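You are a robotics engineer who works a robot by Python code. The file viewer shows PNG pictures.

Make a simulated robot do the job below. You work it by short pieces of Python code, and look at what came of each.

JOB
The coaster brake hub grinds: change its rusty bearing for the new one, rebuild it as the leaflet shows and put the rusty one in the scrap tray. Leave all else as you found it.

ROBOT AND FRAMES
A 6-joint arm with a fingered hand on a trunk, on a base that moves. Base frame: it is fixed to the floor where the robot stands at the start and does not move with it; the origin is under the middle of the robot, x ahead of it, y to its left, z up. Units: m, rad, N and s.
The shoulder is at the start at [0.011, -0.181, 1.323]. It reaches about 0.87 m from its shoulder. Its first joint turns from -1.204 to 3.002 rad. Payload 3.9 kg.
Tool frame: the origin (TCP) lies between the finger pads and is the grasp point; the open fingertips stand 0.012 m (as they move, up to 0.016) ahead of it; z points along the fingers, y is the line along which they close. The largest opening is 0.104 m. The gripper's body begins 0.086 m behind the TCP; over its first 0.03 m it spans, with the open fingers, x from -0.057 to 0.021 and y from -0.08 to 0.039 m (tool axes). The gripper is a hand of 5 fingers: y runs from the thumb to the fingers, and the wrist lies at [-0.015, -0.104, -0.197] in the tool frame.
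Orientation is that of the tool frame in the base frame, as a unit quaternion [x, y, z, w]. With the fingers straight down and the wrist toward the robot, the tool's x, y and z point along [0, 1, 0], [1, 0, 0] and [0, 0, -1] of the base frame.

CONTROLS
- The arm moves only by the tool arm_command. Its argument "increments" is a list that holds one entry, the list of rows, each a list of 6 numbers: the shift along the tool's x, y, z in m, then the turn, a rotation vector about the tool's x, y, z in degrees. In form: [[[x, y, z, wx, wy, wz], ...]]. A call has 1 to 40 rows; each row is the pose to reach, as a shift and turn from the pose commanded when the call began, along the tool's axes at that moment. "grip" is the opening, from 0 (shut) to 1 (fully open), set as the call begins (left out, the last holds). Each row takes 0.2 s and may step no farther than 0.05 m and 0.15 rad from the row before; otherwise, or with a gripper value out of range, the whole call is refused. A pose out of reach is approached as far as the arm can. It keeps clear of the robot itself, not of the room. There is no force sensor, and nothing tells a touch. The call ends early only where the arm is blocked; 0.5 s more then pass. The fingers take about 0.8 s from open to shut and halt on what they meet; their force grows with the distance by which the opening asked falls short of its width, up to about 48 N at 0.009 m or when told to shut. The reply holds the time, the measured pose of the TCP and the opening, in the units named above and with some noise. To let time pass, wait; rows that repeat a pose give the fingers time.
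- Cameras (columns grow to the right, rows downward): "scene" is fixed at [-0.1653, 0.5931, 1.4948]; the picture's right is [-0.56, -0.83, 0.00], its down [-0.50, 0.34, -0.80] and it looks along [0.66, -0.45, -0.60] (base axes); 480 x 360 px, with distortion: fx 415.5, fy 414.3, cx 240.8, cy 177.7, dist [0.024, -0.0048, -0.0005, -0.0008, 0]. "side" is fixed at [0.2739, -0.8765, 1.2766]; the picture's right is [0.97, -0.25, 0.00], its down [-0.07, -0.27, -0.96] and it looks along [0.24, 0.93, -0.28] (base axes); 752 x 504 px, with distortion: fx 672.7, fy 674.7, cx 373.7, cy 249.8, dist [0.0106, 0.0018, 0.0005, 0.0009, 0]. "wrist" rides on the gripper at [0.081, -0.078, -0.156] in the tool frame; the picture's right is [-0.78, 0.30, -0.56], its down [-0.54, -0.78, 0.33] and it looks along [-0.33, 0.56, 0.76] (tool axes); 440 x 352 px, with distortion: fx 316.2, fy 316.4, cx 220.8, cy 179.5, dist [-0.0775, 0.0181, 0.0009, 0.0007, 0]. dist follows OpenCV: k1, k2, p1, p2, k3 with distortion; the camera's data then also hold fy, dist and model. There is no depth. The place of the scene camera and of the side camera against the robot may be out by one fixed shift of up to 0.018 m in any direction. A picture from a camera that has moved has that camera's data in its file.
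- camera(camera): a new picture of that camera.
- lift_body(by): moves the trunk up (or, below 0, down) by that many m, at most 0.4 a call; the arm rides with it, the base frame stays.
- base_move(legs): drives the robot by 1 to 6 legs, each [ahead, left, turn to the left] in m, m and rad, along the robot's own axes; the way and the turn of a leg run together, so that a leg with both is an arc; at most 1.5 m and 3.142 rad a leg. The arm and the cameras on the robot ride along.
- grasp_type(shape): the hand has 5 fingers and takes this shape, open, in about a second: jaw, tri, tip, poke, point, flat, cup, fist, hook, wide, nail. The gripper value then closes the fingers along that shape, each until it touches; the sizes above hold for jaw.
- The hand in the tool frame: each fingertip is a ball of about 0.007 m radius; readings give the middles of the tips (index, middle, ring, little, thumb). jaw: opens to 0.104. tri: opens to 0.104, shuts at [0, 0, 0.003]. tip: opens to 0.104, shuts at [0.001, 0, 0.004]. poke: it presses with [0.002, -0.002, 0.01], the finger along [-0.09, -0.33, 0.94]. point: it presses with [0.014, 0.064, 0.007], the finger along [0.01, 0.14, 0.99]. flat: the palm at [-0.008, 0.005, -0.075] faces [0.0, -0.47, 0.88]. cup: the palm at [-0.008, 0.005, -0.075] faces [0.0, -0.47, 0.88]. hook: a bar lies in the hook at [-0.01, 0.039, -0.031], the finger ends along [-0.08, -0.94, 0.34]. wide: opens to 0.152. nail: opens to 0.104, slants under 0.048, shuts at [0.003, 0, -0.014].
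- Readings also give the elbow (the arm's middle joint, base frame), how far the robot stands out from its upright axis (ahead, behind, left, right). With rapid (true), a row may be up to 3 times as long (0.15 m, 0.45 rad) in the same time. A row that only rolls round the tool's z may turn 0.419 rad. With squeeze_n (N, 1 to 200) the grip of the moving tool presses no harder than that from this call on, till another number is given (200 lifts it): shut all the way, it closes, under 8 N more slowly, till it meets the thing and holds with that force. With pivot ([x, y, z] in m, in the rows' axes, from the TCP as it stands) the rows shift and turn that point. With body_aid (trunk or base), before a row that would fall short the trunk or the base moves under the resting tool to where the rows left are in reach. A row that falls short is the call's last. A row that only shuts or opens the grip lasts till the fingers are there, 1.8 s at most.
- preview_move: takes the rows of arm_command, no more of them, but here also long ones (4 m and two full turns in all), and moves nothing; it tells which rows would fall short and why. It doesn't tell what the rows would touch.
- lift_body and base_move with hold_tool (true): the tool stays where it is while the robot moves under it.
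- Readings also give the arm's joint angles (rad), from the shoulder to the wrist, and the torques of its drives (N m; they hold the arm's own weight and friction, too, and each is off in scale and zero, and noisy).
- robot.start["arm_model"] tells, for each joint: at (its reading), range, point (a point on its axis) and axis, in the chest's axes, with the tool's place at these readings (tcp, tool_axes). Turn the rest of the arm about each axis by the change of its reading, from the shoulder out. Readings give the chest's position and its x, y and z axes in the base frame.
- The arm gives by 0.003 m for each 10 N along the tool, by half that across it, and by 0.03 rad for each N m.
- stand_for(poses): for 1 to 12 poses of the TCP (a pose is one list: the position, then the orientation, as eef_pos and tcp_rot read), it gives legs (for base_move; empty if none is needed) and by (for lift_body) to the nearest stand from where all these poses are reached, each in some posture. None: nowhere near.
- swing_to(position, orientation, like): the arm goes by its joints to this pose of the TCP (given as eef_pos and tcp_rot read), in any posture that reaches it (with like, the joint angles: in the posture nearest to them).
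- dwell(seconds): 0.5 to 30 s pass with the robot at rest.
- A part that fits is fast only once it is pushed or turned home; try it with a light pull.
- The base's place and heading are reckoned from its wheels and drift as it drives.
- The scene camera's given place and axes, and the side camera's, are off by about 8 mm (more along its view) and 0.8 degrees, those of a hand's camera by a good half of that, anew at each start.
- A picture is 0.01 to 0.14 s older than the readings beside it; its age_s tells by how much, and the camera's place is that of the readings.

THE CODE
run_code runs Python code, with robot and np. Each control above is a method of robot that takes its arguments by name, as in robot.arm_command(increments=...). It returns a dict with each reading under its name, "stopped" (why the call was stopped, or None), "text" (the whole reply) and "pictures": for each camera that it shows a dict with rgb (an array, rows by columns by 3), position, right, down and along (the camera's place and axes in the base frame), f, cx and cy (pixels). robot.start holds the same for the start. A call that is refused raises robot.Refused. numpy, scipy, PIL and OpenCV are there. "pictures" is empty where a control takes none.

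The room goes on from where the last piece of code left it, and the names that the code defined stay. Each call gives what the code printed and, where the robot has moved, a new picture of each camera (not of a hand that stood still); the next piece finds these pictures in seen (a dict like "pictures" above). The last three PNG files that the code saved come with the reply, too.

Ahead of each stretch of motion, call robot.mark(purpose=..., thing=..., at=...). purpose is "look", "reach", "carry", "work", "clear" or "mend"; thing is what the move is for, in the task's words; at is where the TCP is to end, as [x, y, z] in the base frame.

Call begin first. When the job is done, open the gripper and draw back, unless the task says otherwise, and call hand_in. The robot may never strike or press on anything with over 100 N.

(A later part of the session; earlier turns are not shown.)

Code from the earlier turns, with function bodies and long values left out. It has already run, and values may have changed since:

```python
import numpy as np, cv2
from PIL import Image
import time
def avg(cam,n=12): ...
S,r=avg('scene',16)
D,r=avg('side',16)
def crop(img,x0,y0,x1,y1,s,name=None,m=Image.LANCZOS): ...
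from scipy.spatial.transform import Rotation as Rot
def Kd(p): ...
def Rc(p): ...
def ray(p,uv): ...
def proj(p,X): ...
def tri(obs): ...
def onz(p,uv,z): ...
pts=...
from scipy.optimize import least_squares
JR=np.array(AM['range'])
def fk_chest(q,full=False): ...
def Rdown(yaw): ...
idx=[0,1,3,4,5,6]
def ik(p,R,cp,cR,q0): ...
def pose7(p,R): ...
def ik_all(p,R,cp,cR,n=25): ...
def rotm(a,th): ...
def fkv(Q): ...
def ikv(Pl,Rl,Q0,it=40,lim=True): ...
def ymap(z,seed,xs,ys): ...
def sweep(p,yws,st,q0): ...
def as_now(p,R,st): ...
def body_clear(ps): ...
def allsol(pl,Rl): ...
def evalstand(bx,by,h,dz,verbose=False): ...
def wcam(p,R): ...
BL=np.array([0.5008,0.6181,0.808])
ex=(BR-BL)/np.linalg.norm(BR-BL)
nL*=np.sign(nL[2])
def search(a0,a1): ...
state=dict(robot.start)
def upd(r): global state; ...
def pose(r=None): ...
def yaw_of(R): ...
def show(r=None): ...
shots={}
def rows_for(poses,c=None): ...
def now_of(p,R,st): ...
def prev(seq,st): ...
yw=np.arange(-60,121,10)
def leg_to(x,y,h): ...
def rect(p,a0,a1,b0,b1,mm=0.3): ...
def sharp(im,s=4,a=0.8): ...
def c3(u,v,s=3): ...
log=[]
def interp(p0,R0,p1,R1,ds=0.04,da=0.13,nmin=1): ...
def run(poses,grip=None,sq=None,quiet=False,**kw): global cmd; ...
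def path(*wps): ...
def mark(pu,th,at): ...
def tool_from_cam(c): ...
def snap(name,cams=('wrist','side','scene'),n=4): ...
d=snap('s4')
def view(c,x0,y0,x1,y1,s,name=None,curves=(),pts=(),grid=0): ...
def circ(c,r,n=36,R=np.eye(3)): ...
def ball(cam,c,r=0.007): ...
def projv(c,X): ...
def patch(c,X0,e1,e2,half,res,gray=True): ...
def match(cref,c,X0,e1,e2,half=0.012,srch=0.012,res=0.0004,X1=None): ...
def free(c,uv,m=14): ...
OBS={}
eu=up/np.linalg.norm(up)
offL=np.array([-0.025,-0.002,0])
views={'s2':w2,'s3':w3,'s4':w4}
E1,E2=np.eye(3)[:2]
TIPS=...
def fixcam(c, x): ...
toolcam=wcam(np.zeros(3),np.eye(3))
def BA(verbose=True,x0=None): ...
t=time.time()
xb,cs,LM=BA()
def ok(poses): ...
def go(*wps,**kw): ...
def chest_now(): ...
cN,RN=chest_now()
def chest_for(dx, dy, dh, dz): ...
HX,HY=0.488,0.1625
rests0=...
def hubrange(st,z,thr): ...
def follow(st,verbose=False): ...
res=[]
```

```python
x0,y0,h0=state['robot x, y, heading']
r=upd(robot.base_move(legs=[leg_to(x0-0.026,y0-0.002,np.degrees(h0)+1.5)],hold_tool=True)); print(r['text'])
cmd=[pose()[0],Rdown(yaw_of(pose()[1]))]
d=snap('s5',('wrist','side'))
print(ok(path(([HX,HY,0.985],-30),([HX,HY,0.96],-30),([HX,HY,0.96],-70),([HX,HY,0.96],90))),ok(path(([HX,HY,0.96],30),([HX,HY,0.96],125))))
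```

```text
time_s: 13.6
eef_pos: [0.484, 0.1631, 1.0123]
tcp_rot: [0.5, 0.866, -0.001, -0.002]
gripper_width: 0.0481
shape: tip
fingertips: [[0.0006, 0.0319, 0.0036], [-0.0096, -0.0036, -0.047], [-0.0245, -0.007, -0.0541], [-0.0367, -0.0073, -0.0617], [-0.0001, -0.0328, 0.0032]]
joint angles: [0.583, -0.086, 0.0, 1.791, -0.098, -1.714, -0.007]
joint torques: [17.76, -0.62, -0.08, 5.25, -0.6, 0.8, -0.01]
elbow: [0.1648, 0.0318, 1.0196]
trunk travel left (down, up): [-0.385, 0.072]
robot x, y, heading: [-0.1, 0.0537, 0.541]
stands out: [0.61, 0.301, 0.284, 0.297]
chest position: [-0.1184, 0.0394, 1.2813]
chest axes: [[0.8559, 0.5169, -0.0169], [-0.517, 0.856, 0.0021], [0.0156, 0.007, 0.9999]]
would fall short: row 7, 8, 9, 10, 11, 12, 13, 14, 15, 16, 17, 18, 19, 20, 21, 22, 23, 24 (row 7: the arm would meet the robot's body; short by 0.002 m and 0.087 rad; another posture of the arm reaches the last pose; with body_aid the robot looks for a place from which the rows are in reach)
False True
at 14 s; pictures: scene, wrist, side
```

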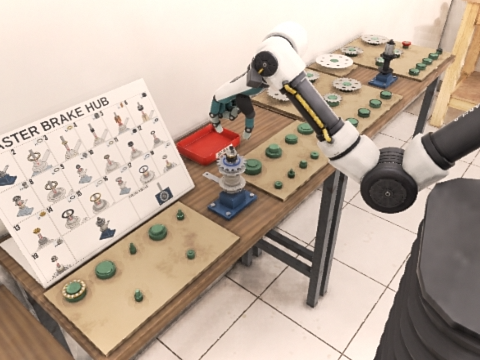

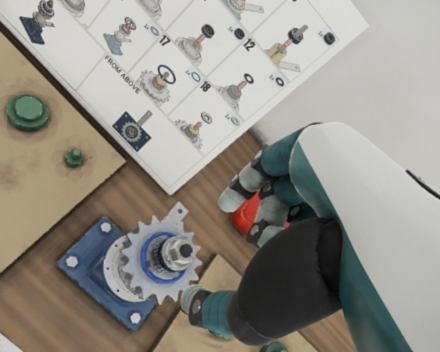

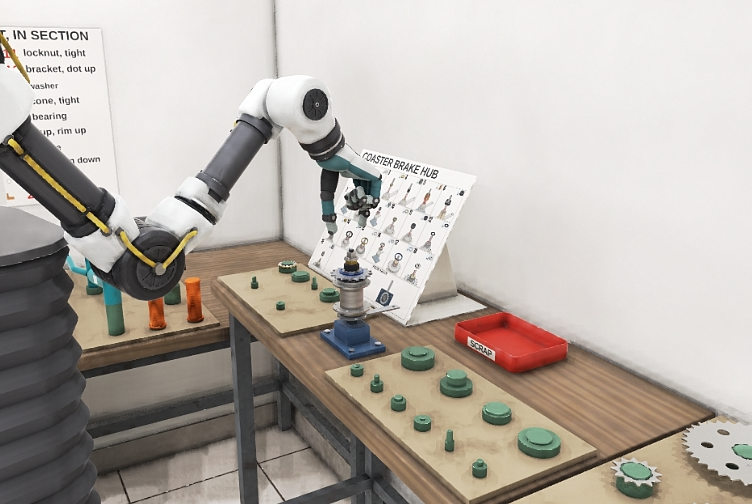

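```python
def topview(c,center,half=0.02,res=0.00006,name=None,circles=(),rays=()):
    im,_=patch(c,np.array(center,float),E1,-E2,half,res); im=np.ascontiguousarray(im.astype(np.uint8)); m=(im.shape[0]-1)/2
    for k in range(-int(half/0.005),int(half/0.005)+1):
        X=int(m+k*0.005/res); cv2.line(im,(X,0),(X,8 if k else 20),(255,255,0),1); cv2.line(im,(0,X),(8 if k else 20,X),(255,255,0),1)
    cv2.drawMarker(im,(int(m),int(m)),(255,0,255),cv2.MARKER_CROSS,11,1)
    for r_ in circles:
        for a in np.linspace(0,2*np.pi,36,endpoint=False): cv2.circle(im,(int(round(m+r_/res*np.cos(a))),int(round(m+r_/res*np.sin(a)))),1,(255,0,0),-1)
    for a in rays: cv2.line(im,(int(m),int(m)),(int(m+m*np.cos(np.radians(a))),int(m-m*np.sin(np.radians(a)))),(0,255,0),1)
    if name: Image.fromarray(im).save(name)
    return im
topview(cs['s4'],LM['axle top']-[0,0,0.003],0.02,0.00006,'a.png',[0.0087]);
view(cs['D'],325,235,380,325,12,'b.png',pts=[LM['axle top']-[0,0,0.005*k] for k in range(0,24)],grid=10);
```

```text
at 14 s; pictures: a.png, b.png
```

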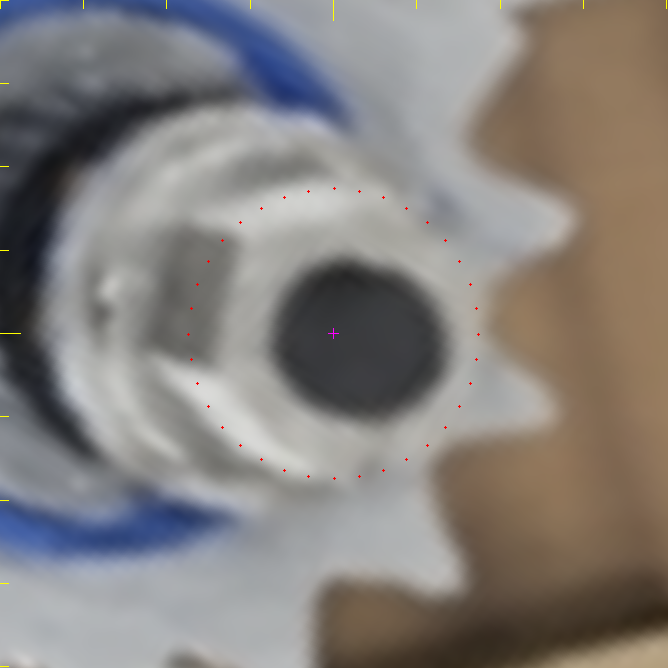

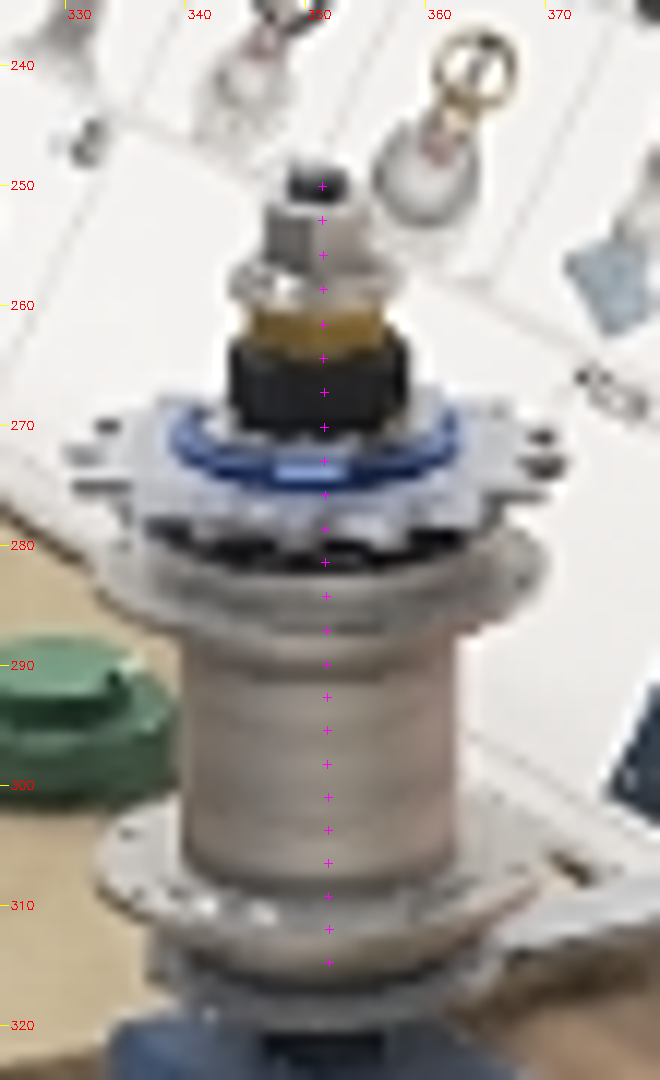

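```python
mark('reach','axle nut',[HX,HY,0.984])
go(([HX,HY,0.984],-8),grip=0.04)
print(state['fingertips'],state['joint angles'],state['trunk travel left (down, up)'])
d=snap('s6'); w6=d['wrist']; print(tool_from_cam(w6)[0]-pose()[0])
view(fixcam(w6,xb[:6]),130,170,290,330,6,'a.png',pts=[LM['axle top']],grid=10); view(d['side'],300,200,410,300,8,'b.png',grid=10);
```

```text
t 15.4 p [0.4873 0.1645 0.986 ] yaw -7.9 err mm [-0.7  2.   2. ] deg [ 0.08 -0.09  0.13] w 0.0376 
[[0.0003, 0.0265, 0.0044], [-0.0096, -0.0036, -0.047], [-0.0245, -0.007, -0.0541], [-0.0357, -0.0081, -0.0621], [0.0006, -0.0273, 0.003]] [0.571, -0.244, 0.0, 1.588, -0.635, -1.606, 0.555] [-0.385, 0.072]
[-0.0009 -0.0009 -0.0011]
at 15 s; pictures: scene, wrist, side, a.png, b.png
```

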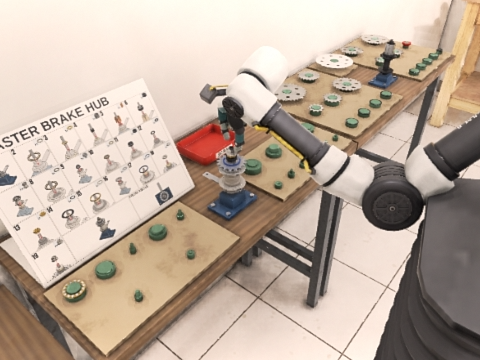

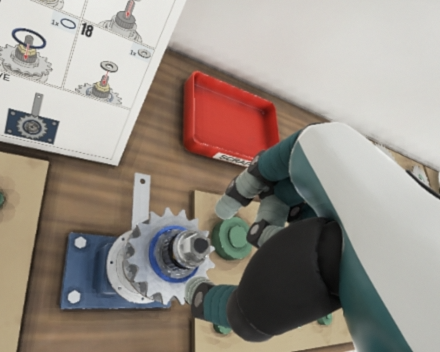

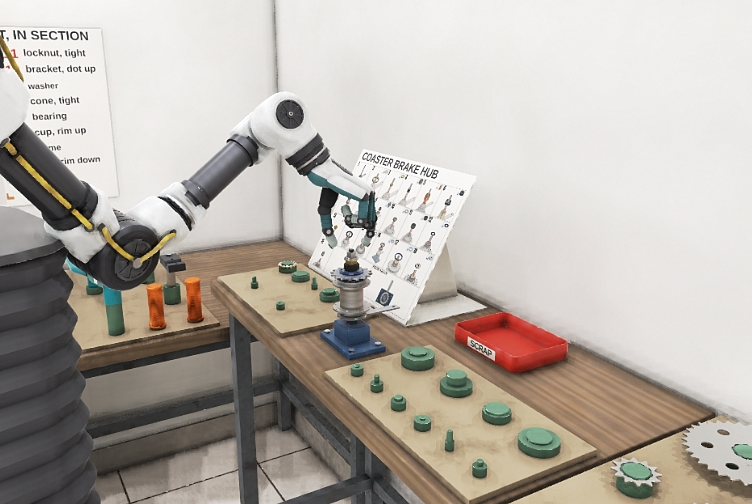

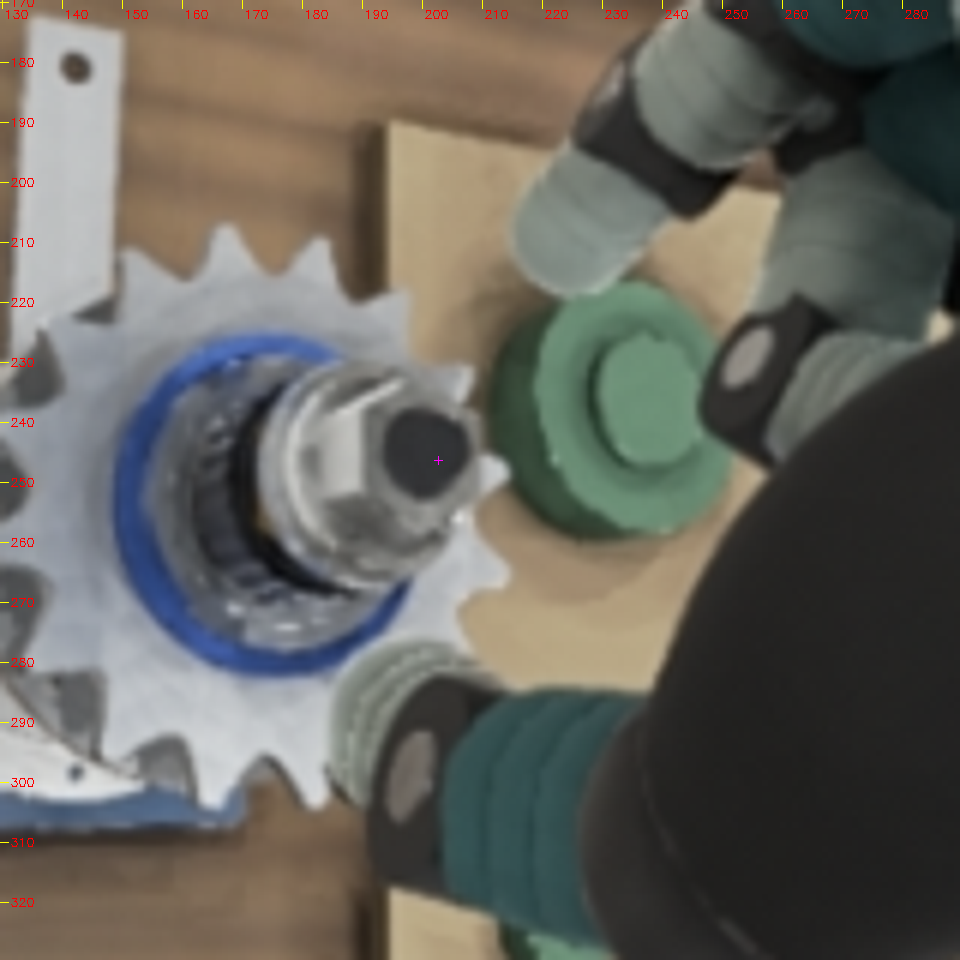

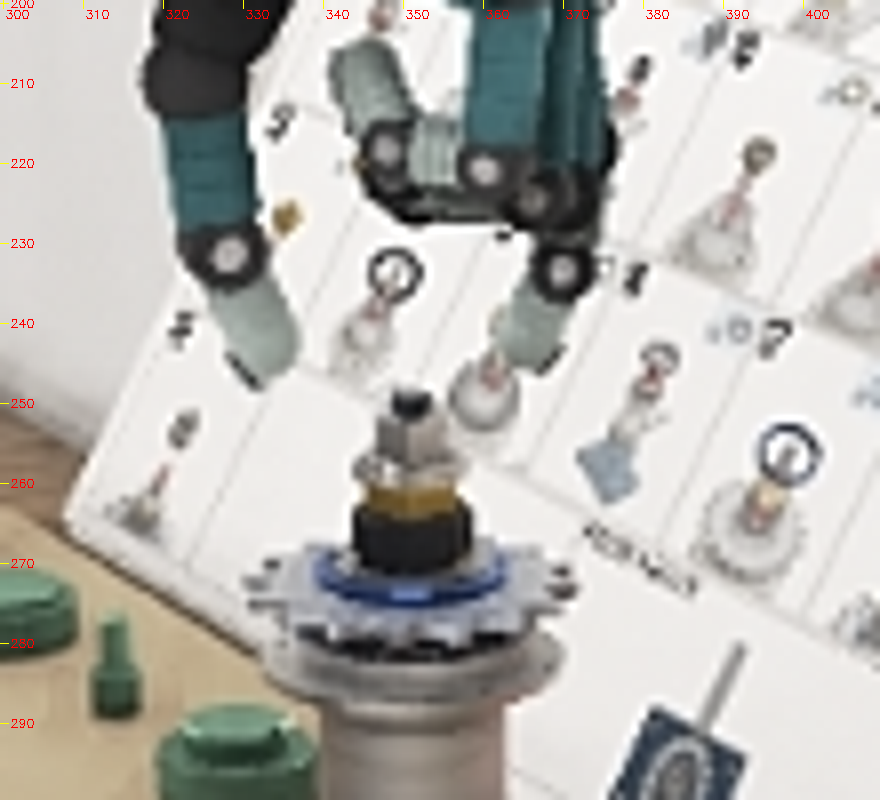

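```python
FR={'s2':0,'s3':0,'s4':0}; CURF=1
LDEF={}  # name -> (ref view, e1,e2,half)
for k in OBS:
    if k.startswith('lf'): LDEF[k]=(list(OBS[k])[0],ex,eu,0.014)
LDEF.update({'boltA':('s4',E1,E2,0.007),'boltC':('s4',E1,E2,0.007),'boltB':('s4',E1,E2,0.007),'armhole':('s4',E1,E2,0.005),'matcornerL':('s4',E1,E2,0.006),'matcornerR':('s4',E1,E2,0.006),'axle top':('s4',E1,E2,0.006)})
def wc(name): return fixcam(shots[name]['wrist'],xb[:6])
def addview(name,srch=0.005,thr=0.88):
    views[name]=shots[name]['wrist']; FR[name]=CURF; c=wc(name); n=0; got=[]
    for k,(rv,e1,e2,hf) in LDEF.items():
        if k not in LM: continue
        uv0=projv(c,LM[k])
        if not (free(c,uv0) or k=='axle top'): continue
        o,v=ray(cs[rv],OBS[k][rv]); nn=np.cross(e1,e2); X0=o+v*((LM[k]-o)@nn)/(v@nn)
        uv,sc=match(cs[rv],c,X0,e1,e2,hf,srch,0.0004 if hf>0.01 else 0.0002)
        if sc>thr:
            OBS[k][name]=uv; n+=1
            if not k.startswith('lf'): got.append((k,round(sc,2),(uv-uv0).round(1).tolist()))
    print(name,n,got)
def move_frame(c,e):  # e: dx,dy,dz,rx,ry,rz about the hub
    c=dict(c); Rr=Rot.from_rotvec(e[3:]).as_matrix(); h=np.array([0.488,0.1625,0.9]); c['position']=h+Rr@(c['position']-h)+e[:3]; M=Rc(c)@Rr.T; c['right'],c['down'],c['along']=M; return c
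DT=[]  # fingertip sightings in side camera: (shot, tip in tool, uv, sd)
def BA(verbose=True):
    names=[k for k,o in OBS.items() if len(o)>1 and k in LM or len(o)>1]; vn=list(views); nv=len(vn); nf=CURF
    X0=np.array([LM[k] if k in LM else tri([((cs[v] if v in cs else wc(v)),uv) for v,uv in OBS[k].items()])[0] for k in names])
    lf=np.array([k.startswith('lf') for k in names])
    ob={v:([i for i,k in enumerate(names) if v in OBS[k]],np.array([OBS[k][v] for k in names if v in OBS[k]])) for v in vn}
    TP=np.array([t[0] for t in TIPS]); TU=np.array([t[1] for t in TIPS]); TS=np.array([t[2] for t in TIPS])
    o1=6+6*nv; o2=o1+6*nf; o3=o2+3
    def cams(x):
        out={}
        for i,v in enumerate(vn):
            c=fixcam(views[v] if v in('S','D') else fixcam(views[v],x[:6]),x[6+6*i:12+6*i])
            if v in FR and FR[v]<CURF: c=move_frame(c,x[o1+6*FR[v]:o1+6*FR[v]+6])
            out[v]=c
        return out
    fsd=np.tile([0.02,0.02,0.0004,0.0008,0.0008,0.02],nf)
    def f(x,cs_=None):
        c_=cams(x); X=x[o3:].reshape(-1,3); pl=x[o2:o3]; r=[x[:3]/0.005,x[3:6]/0.009,x[o1:o2]/fsd]
        for i,v in enumerate(vn):
            e=x[6+6*i:12+6*i]; r+=[e[:3]/0.03,e[3:]/0.02] if v in('S','D') else [e[:3]/0.0003,e[3:]/0.0006]
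            I,U=ob[v]
            if len(I): r.append(((projv(c_[v],X[I])-U)/np.where(lf[I],0.2,0.35 if v not in('S','D') else 0.5)[:,None]).ravel())
        r.append(((projv(fixcam(toolcam,x[:6]),TP)-TU)/TS[:,None]).ravel())
        for sn,tp,uv,sd in DT:
            p,R=tool_from_cam(shots[sn]['wrist']); r.append((projv(c_['D'],p+R@np.array(tp))-uv)/sd)
        Y=X[lf]-BL; r.append((Y@nL-pl[0]-pl[1]*(Y@ex)-pl[2]*(Y@eu))/0.0002)
        return np.concatenate(r)
    x=np.r_[np.zeros(o3),X0.ravel()]; x[:6]=xb[:6]; x[o2]=offL@nL
    for it in range(12):
        r0=f(x); J=np.empty((len(r0),len(x)))
        for j in range(len(x)):
            y=x.copy(); y[j]+=1e-6; J[:,j]=(f(y)-r0)/1e-6
        w=1/np.sqrt(np.sqrt(1+(r0/2)**2)) if it>1 else np.ones(len(r0)); Hh=(J*w[:,None]).T@(J*w[:,None]); dx=-np.linalg.solve(Hh,J.T@(w*w*r0)); x+=dx
        if np.abs(dx).max()<2e-5 and it>2: break
    c_=cams(x); X=x[o3:].reshape(-1,3); sd=np.sqrt(np.diag(np.linalg.inv(Hh)))
    print('chi2 %.0f/%d'%((f(x)**2).sum(),len(r0)-len(x)),'wrist',(x[:3]*1e3).round(2),np.degrees(x[3:6]).round(2),'sd',(sd[:3]*1e3).round(2),np.degrees(sd[3:6]).round(2),'frames',(x[o1:o2]*1e3).round(1))
    for i,v in enumerate(vn): print(v,(x[6+6*i:9+6*i]*1e3).round(2),np.degrees(x[9+6*i:12+6*i]).round(2),'rms',np.sqrt(((projv(c_[v],X[ob[v][0]])-ob[v][1])**2).mean()).round(2) if len(ob[v][0]) else '')
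    print('tips',(projv(fixcam(toolcam,x[:6]),TP)-TU).round(1).tolist())
    for i,k in enumerate(names):
        if not lf[i] and (verbose is True or k in verbose): print(k,X[i],(sd[o3+3*i:o3+3+3*i]*1e3).round(1))
    return x,c_,dict(zip(names,X))
TIPS=TIPS[:4]+[([0.0003,0.0265,0.0044],(225.3,208.9),0.7),([0.0006,-0.0273,0.003],(198.3,290.0),1.2)]
OBS['axle top']['D']=np.array([351.,249.2])
DT=[('s6',[0.0003,0.0265,0.0044],(366.3,241.5),0.6),('s6',[0.0006,-0.0273,0.003],(332.6,242.8),0.6)]
addview('s5'); addview('s6')
t=time.time(); xb,cs,LM=BA(['axle top','boltA','boltC','boltB','R1','r1']); print(time.time()-t)
```

```text
s5 26 [('boltA', 0.99, [-0.1, -2.5]), ('boltC', 0.99, [0.0, -2.2]), ('boltB', 0.99, [-0.3, -2.4]), ('armhole', 0.99, [0.1, -1.8]), ('matcornerL', 1.0, [0.1, -1.9]), ('axle top', 0.99, [-0.6, -2.8])]
s6 16 [('boltA', 0.99, [-2.2, -0.6]), ('boltC', 0.99, [-2.0, -0.9]), ('armhole', 0.98, [-1.8, -0.9]), ('matcornerL', 0.98, [-2.0, -1.0]), ('matcornerR', 0.98, [-2.3, -0.3]), ('axle top', 0.91, [-2.3, -1.7])]
chi2 85/273 wrist [ 1.8  -3.46  4.23] [0.16 0.12 0.24] sd [0.58 0.7  0.83] [0.17 0.15 0.16] frames [ 1.2  1.7 -0.   0.8 -0.  -2.7]
s2 [ 0.2   0.31 -0.14] [ 0.   -0.01  0.02] rms 0.07
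s3 [ 0.06  0.02 -0.05] [ 0.01 -0.   -0.01] rms 0.05
s4 [-0.39 -0.28  0.13] [-0.02  0.02 -0.02] rms 0.08
S [-3.11  8.27  1.46] [ 0.78 -0.87 -0.88] rms 0.2
D [-21.14   6.48  -7.95] [-0.28 -0.4  -0.35] rms 0.17
s5 [-0.06  0.08  0.3 ] [ 0.03 -0.   -0.01] rms 0.07
s6 [ 0.13 -0.06 -0.36] [-0.02 -0.01  0.02] rms 0.12
tips [[0.2, 0.9], [-0.0, -0.8], [0.1, 1.8], [-0.5, -1.9], [0.0, -1.4], [-0.8, -2.6]]
boltA [0.4511 0.2015 0.8126] [0.6 0.6 1.5]
boltC [0.4998 0.2149 0.8136] [0.7 0.5 2.2]
axle top [0.4881 0.1649 0.9676] [0.5 0.4 0.8]
R1 [0.5669 0.0441 0.8278] [1.3 1.9 1.7]
r1 [0.4663 0.0366 0.8201] [1.2 1.8 1.7]
boltB [0.4755 0.1134 0.812 ] [0.7 0.7 1.5]
1.9631917476654053
at 15 s; pictures: none, as the robot has not moved
```

```python
def meas():
    c=robot.camera(camera='wrist')['pictures']['wrist']; return tool_from_cam(c)
def run(poses,grip=None,sq=None,quiet=False,**kw):
    global cmd,last
    while poses:
        part,poses=poses[:40],poses[40:]
        a=dict(increments=[rows_for(part)],**kw)
        if grip is not None: a['grip']=float(np.clip(grip/0.104,0,1))
        if sq is not None: a['squeeze_n']=sq
        r=upd(robot.arm_command(**a)); cmd=[np.array(part[-1][0],float),np.array(part[-1][1])]
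        p,R=meas(); err=p-cmd[0]; ea=np.degrees(Rot.from_matrix(R@cmd[1].T).as_rotvec()); last=(p,R)
        log.append((r['time_s'],cmd[0].copy(),cmd[1].copy(),p,R,r['gripper_width'],r['joint angles'],r['joint torques'],r['eef_pos'],r['fingertips']))
        ft=np.array(r['fingertips'])*1e3
        if not quiet or r['stopped']: print('t%.1f'%r['time_s'],p,'yaw %.1f'%yaw_of(R),'err',(err*1e3).round(1),ea.round(2),'w%.1f'%(r['gripper_width']*1e3),'I',ft[0].round(1),'T',ft[4].round(1),r['stopped'] or '')
        if r['stopped']: print(r['text']); raise RuntimeError('stopped')
    return r
def grip(w,sq=None,n=1,**kw): return run([(cmd[0].copy(),cmd[1].copy())]*n,grip=w,sq=sq,**kw)
p,R=meas(); cmd=[p,Rdown(yaw_of(R))]; print(p,yaw_of(R))
AX=LM['axle top'].copy()
def ax(z,dx=0,dy=0): return np.array([AX[0]+dx,AX[1]+dy,z])
mark('reach','axle nut',ax(0.9652))
go((ax(0.9652),-9,0.01),grip=0.034)
grip(0,20)
def look(name,box=(160,190,280,300),s=7,side=(315,215,390,300),ss=9,curves=(),pts=()):
    d=snap(name,('wrist','side')); c=wc(name); cd=dict(cs['D']); cd['rgb']=d['side']['rgb']
    a=view(c,*box,s,None,curves,pts,10); 
    if side:
        b=view(cd,*side,ss,None,curves,pts,10); h=max(a.shape[0],b.shape[0])
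        a=np.concatenate([np.pad(x,((0,h-x.shape[0]),(0,4),(0,0))) for x in(a,b)],1)
    Image.fromarray(a).save(name+'.png'); return c
look('s7',pts=[AX]);
```

```text
[0.4864 0.1636 0.9849] -8.117531132654863
t16.4 [0.4892 0.164  0.9648] yaw -8.6 err [ 1.1 -0.9 -0.4] [ 0.24 -0.06  0.37] w31.2 I [ 0.3 23.4  3.9] T [ -0.9 -25.1   3. ] 
t17.9 [0.4894 0.1634 0.9664] yaw -8.7 err [ 1.3 -1.5  1.2] [ 0.2  -0.17  0.3 ] w13.1 I [ 0.8 12.8  3.7] T [  0.3 -11.7   2.5]
at 18 s; pictures: scene, wrist, side, s7.png
```

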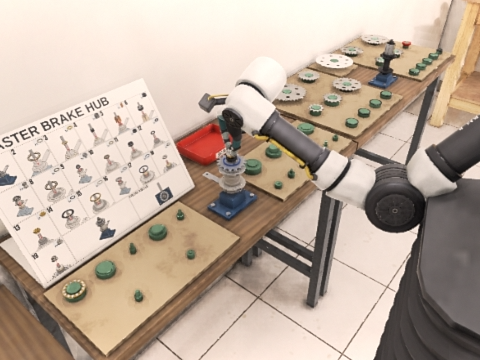

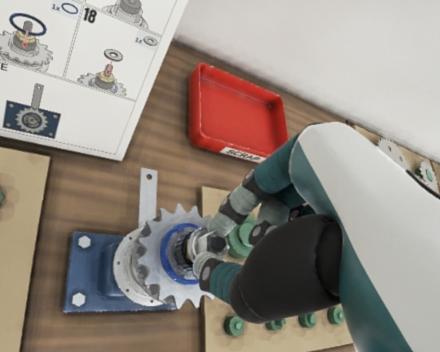

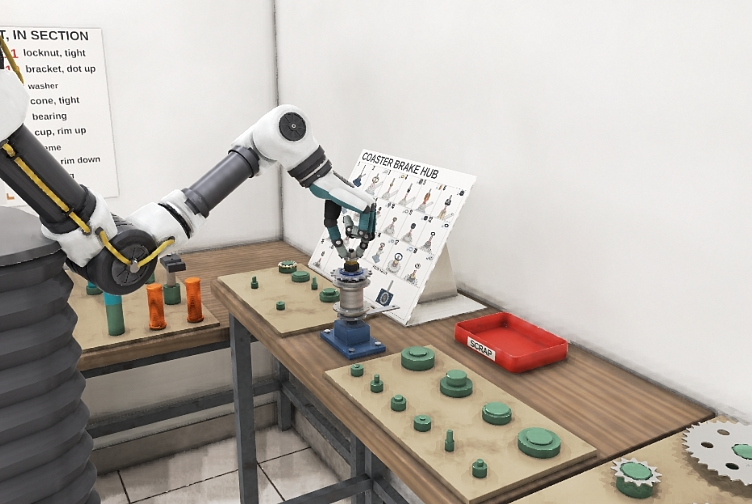

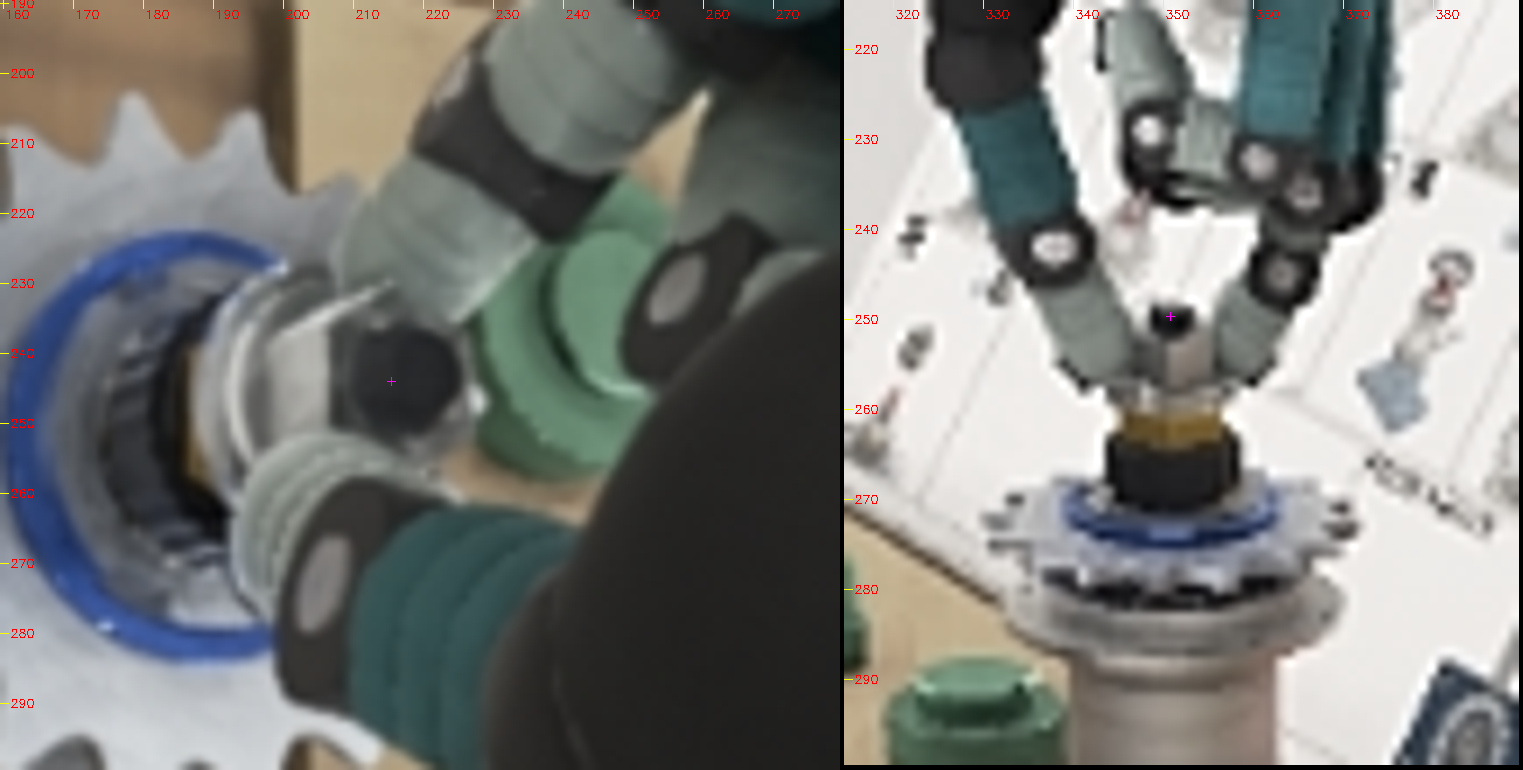

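```python
for L in log[-2:]: print('cmd',L[1],'cam',L[3],'eef',L[8])
for k in('s1','s2','s3','s4','s5','s6','s7'):
    p,R=tool_from_cam(shots[k]['wrist']); pe,Re=pose(shots[k]['state']); print(k,((p-pe)*1e3).round(1),np.degrees(Rot.from_matrix(R@Re.T).as_rotvec()).round(2))
def locate(c,srch=0.004,verbose=False,prior=(0.002,0.004),skip=()):
    X=[];U=[];W=[]
    for k,(rv,e1,e2,hf) in LDEF.items():
        if k not in LM or k in skip: continue
        uv0=projv(c,LM[k])
        if not (free(c,uv0) or k=='axle top'): continue
        o,v=ray(cs[rv],OBS[k][rv]); nn=np.cross(e1,e2); X0=o+v*((LM[k]-o)@nn)/(v@nn)
        uv,sc=match(cs[rv],c,X0,e1,e2,hf,srch,0.0004 if hf>0.01 else 0.0002)
        if sc>0.85: X.append(LM[k]);U.append(uv);W.append(k)
    X=np.array(X);U=np.array(U); p,R=tool_from_cam(unfix(c))
    def mv(e):
        c2=dict(c); Rr=Rot.from_rotvec(e[3:]).as_matrix(); c2['position']=p+Rr@(c['position']-p)+e[:3]; c2['right'],c2['down'],c2['along']=Rc(c)@Rr.T; return c2
    s=least_squares(lambda e:np.r_[((projv(mv(e),X)-U)/0.25).ravel(),e[:3]/prior[0],e[3:]/prior[1]],np.zeros(6),loss='soft_l1',x_scale=0.001)
    sd=np.sqrt(np.diag(np.linalg.inv(s.jac.T@s.jac)))
    if verbose: print(len(X),'corr',(s.x[:3]*1e3).round(2),np.degrees(s.x[3:]).round(2),'sd',(sd[:3]*1e3).round(2),'rms %.2f'%np.sqrt(((projv(mv(s.x),X)-U)**2).mean()))
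    return mv(s.x),p+s.x[:3],Rot.from_rotvec(s.x[3:]).as_matrix()@R
def unfix(c):
    c=dict(c); M=Rot.from_rotvec(xb[3:6]).as_matrix().T@Rc(c); c['position']=c['position']-M.T@xb[:3]; c['right'],c['down'],c['along']=M; return c
for k in('s5','s6','s7'):
    c,p,R=locate(wc(k),verbose=True); print(k,p,yaw_of(R),'cmd',shots[k]['cmd'][0])
```

```text
cmd [0.4881 0.1649 0.9652] cam [0.4892 0.164  0.9648] eef [0.4888, 0.1641, 0.9657]
cmd [0.4881 0.1649 0.9652] cam [0.4894 0.1634 0.9664] eef [0.4892, 0.1641, 0.9676]
s1 [ 0.2 -0.3 -0.9] [ 0.17 -0.1  -0.18]
s2 [-0.9  1.4  0.2] [ 0.02  0.06 -0.15]
s3 [-0.8  0.3 -0. ] [ 0.1   0.   -0.06]
s4 [-1.3 -0.7  0. ] [-0.18 -0.17  0.09]
s5 [-0.9  1.5  1.7] [ 0.05 -0.16  0.03]
s6 [-0.9 -0.9 -1.1] [-0.03 -0.14 -0.25]
s7 [ 0.2 -0.7 -1.2] [ 0.11 -0.25 -0.03]
27 corr [ 0.17  0.06 -0.17] [-0.05  0.08 -0.06] sd [0.21 0.2  0.27] rms 0.06
s5 [0.4833 0.1646 1.0138] 29.965084420393296 cmd [0.484  0.1631 1.0123]
16 corr [-0.16  0.09  0.55] [-0.05 -0.04  0.03] sd [0.18 0.24 0.31] rms 0.10
s6 [0.4862 0.1637 0.9854] -8.087032058114026 cmd [0.488  0.1625 0.984 ]
13 corr [-1.02  1.3  -0.59] [-0.17 -0.09 -0.07] sd [0.46 0.37 0.38] rms 0.09
s7 [0.4884 0.1647 0.9658] -8.772233172030337 cmd [0.4881 0.1649 0.9652]
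at 18 s; pictures: none, as the robot has not moved
```

```python
mark('work','axle nut',ax(0.966))
go((ax(0.9655),51,0.01,0.14))
c=look('s8',pts=[AX]); locate(c,verbose=True)
print(state['joint torques'])
```

```text
t20.1 [0.4837 0.1707 0.967 ] yaw 51.7 err [-4.4  5.8  1.5] [0.69 0.09 0.75] w7.1 I [0.7 7.2 2.9] T [ 7.2  1.3 -1.1] 
24 corr [ 0.85  1.23 -0.69] [-0.03 -0.05 -0.22] sd [0.29 0.29 0.49] rms 0.13
[16.7, 6.55, -0.12, 5.33, -2.51, -0.1, -0.3]
at 20 s; pictures: scene, wrist, side, s8.png
```

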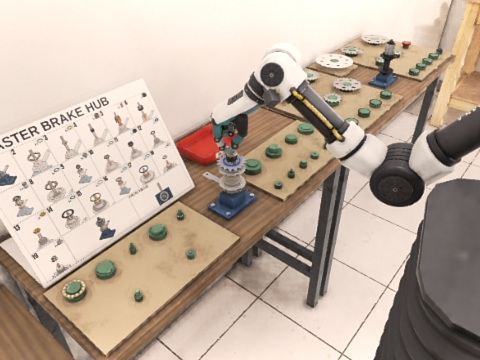

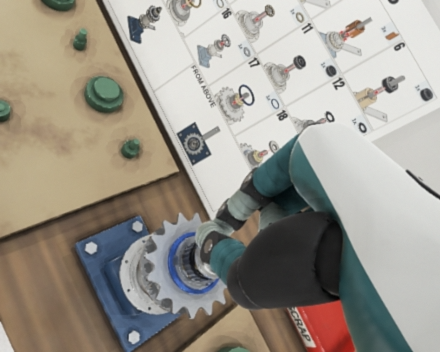

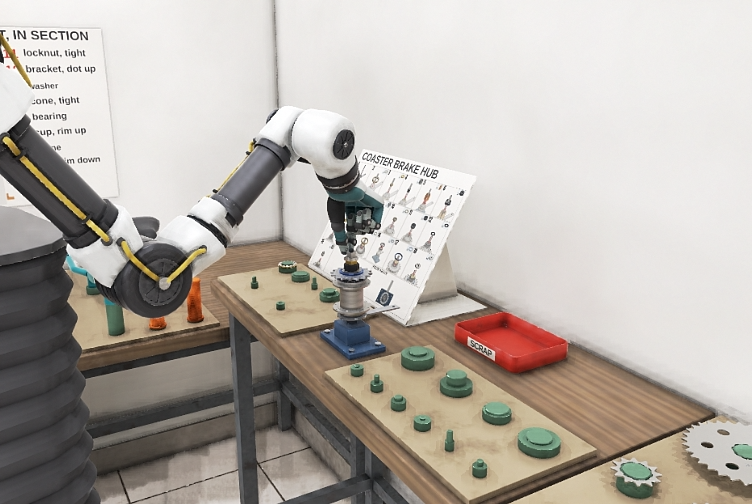

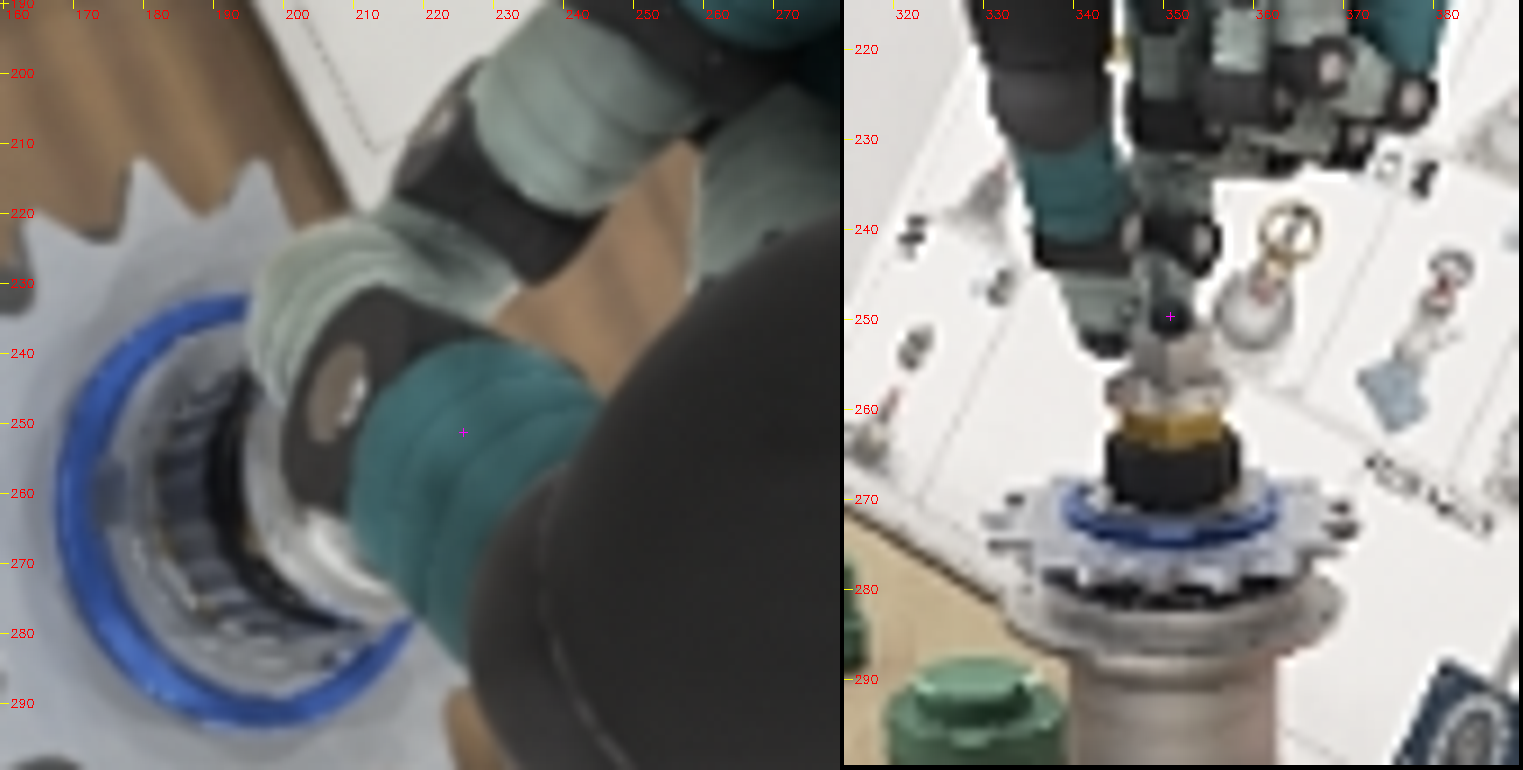

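```python
mark('mend','axle nut',ax(0.9655))
grip(0.04)
c=look('s9',pts=[AX]); c,p,R=locate(c,verbose=True); print(p)
a=topview(c,AX-[0,0,0.003],0.02,0.00008); b=topview(cs['s6'],AX-[0,0,0.003],0.02,0.00008)
Image.fromarray(np.concatenate([a,b],1)).save('a.png')
```

```text
t21.3 [0.4867 0.1642 0.9665] yaw 51.1 err [-1.4 -0.7  1. ] [ 0.12 -0.12  0.13] w41.3 I [ 0.2 26.3  3.8] T [ -0.2 -27.7   3. ] 
23 corr [ 0.3   1.33 -0.19] [ 0.02 -0.05 -0.24] sd [0.19 0.13 0.26] rms 0.10
[0.487  0.1655 0.9663]
at 21 s; pictures: scene, wrist, side, s9.png, a.png
```

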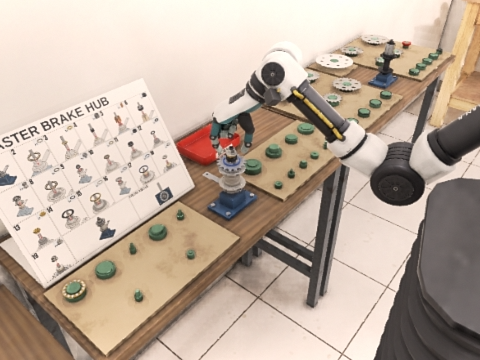

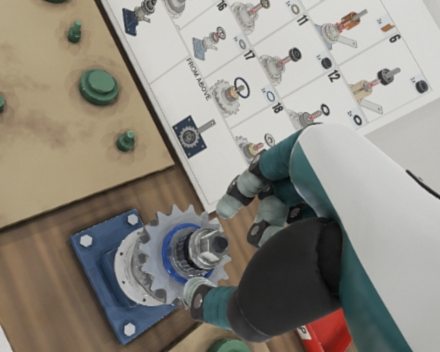

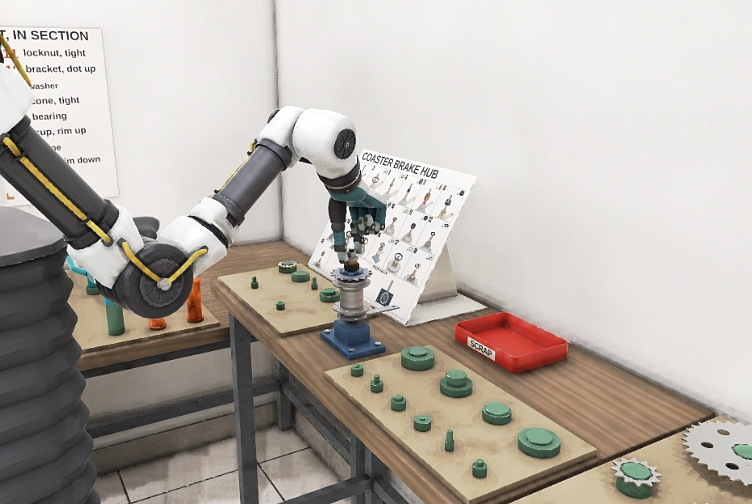

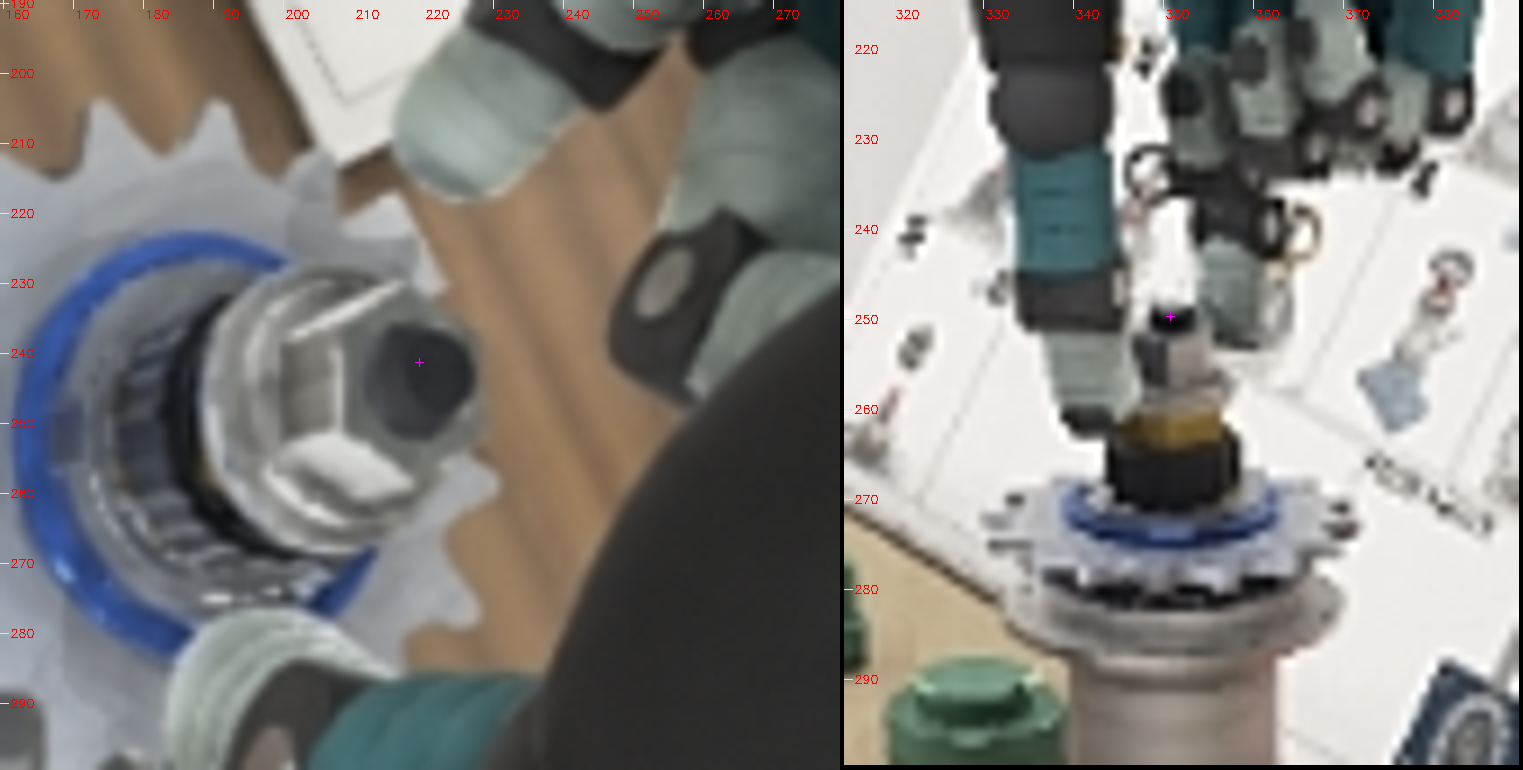

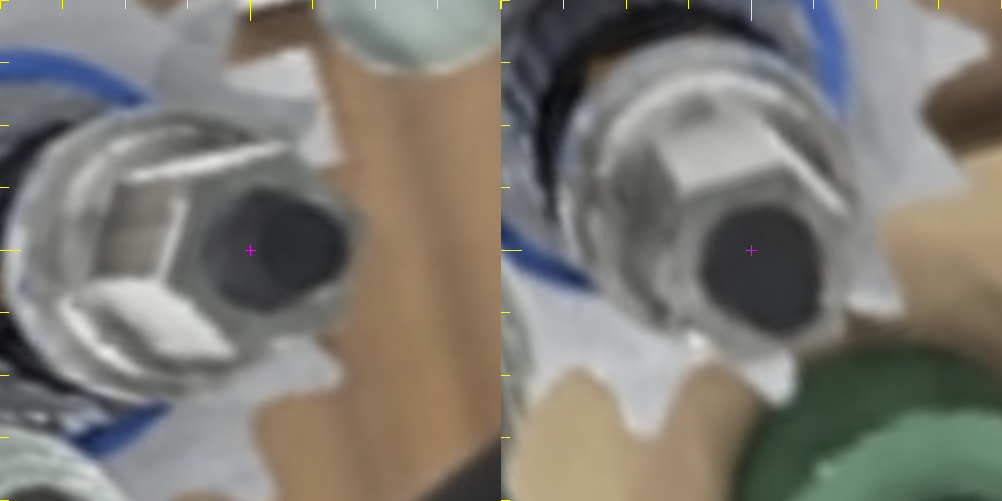

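```python
addview('s9'); addview('s8')
mark('mend','axle nut',ax(0.995))
go((ax(0.995),17,0.02))
r=upd(robot.grasp_type(shape='tri')); print(r['fingertips'],r['gripper_width'])
mark('reach','axle nut',ax(0.9655))
go((ax(0.9655),17,0.008),grip=0.034); print(state['fingertips'])
c=look('s10',pts=[AX]); c,p,R=locate(c,verbose=True); print(p)
```

```text
s9 23 [('boltA', 0.99, [-0.4, 1.4]), ('boltC', 0.99, [-0.3, 1.4]), ('boltB', 0.98, [0.1, 1.6]), ('matcornerL', 0.99, [-0.3, 0.8]), ('axle top', 0.88, [0.5, 2.4])]
s8 24 [('boltA', 0.99, [-0.7, 1.2]), ('boltC', 0.98, [-0.6, 1.2]), ('boltB', 0.98, [-0.3, 1.7]), ('matcornerL', 0.99, [-0.4, 0.6])]
t22.7 [0.4885 0.1623 0.9964] yaw 17.0 err [ 0.4 -2.6  1.4] [ 0.33  0.03 -0.04] w41.1 I [ 0.2 26.3  3.8] T [ -0.2 -27.7   3. ] 
[[0.0081, 0.0581, 0.0031], [-0.01, 0.0547, 0.0047], [-0.0248, -0.0072, -0.0544], [-0.0357, -0.008, -0.0618], [0.0005, -0.0591, 0.0017]] 0.0931
t25.1 [0.4887 0.165  0.9662] yaw 17.1 err [0.6 0.1 0.7] [0.22 0.07 0.13] w33.1 I [ 8.4 21.5  4. ] T [ -0.4 -20.7   2.5] 
[[0.0084, 0.0215, 0.004], [-0.009, 0.0238, 0.0037], [-0.025, -0.0069, -0.0561], [-0.0357, -0.008, -0.0618], [-0.0004, -0.0207, 0.0025]]
18 corr [-0.54 -0.14 -0.21] [-0.03 -0.16 -0.09] sd [0.21 0.18 0.31] rms 0.05
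[0.4882 0.1648 0.966 ]
at 25 s; pictures: scene, wrist, side, s10.png
```

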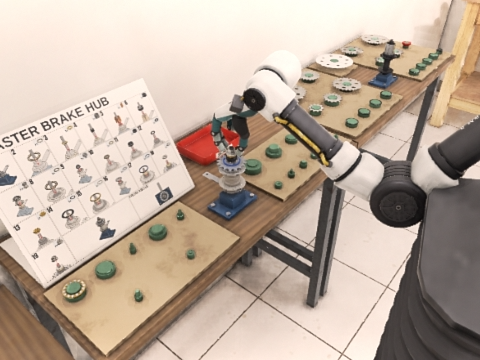

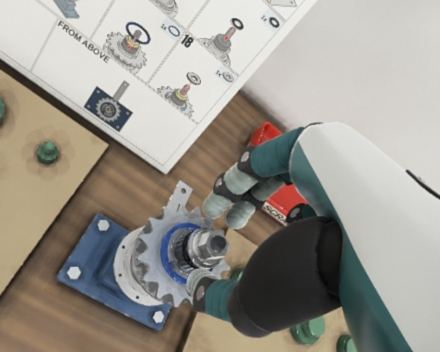

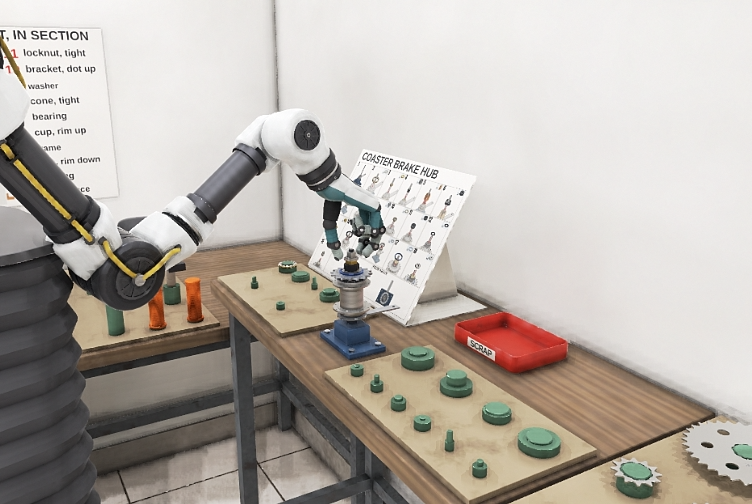

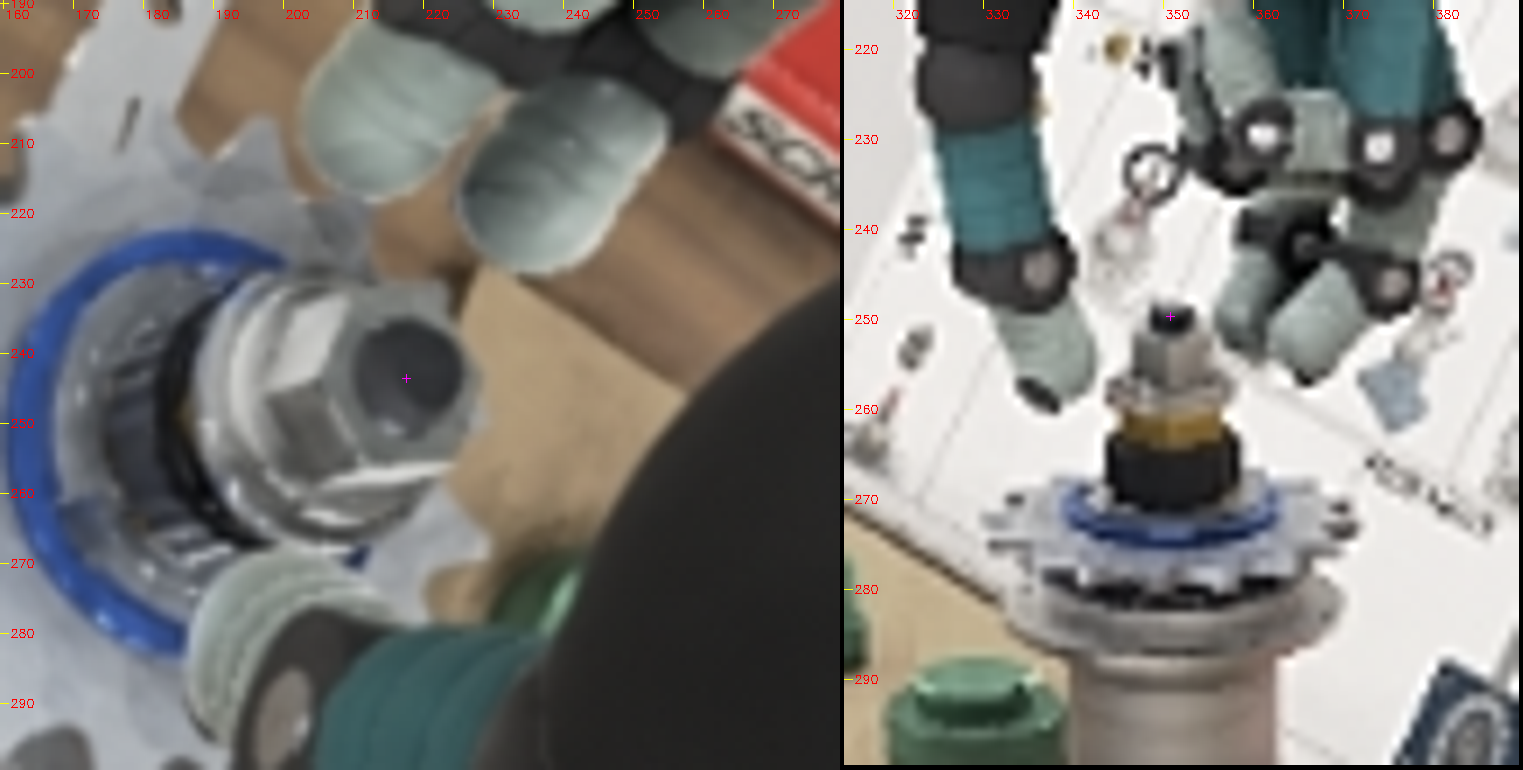

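```python
def tips(): print('tips',(np.array(state['fingertips'])[[0,1,4]]*1e3).round(1).tolist(),'tau',state['joint torques'])
grip(0,35); tips()
c=look('s11',pts=[AX])
mark('work','axle nut',ax(0.9655))
go((ax(0.9655),37,0.01,0.1)); tips()
c=look('s12',pts=[AX]); c,p,R=locate(c,verbose=True); print(p)
```

```text
t26.5 [0.4875 0.1653 0.9659] yaw 17.1 err [-0.6  0.4  0.4] [ 0.37 -0.14  0.12] w10.8 I [8.3 9.7 4.2] T [  1.  -11.6   1.8] 
tips [[8.3, 9.7, 4.2], [-10.5, 11.3, 3.5], [1.0, -11.6, 1.8]] tau [17.07, 0.15, -0.03, 5.52, -1.27, 0.77, -0.07]
t28.0 [0.4912 0.1664 0.9676] yaw 37.2 err [3.1 1.5 2.1] [ 0.12 -0.34  0.15] w5.4 I [6.4 7.6 3.2] T [10.6  5.1 -3.6] 
tips [[6.4, 7.6, 3.2], [-10.2, 5.7, 1.1], [10.6, 5.1, -3.6]] tau [13.39, 1.21, -0.11, 5.42, -0.83, -1.85, -0.02]
19 corr [-0.35  1.75 -0.13] [-0.01 -0.05 -0.1 ] sd [0.39 0.36 0.45] rms 0.07
[0.4909 0.1681 0.9675]
at 28 s; pictures: scene, wrist, side, s11.png, s12.png
```

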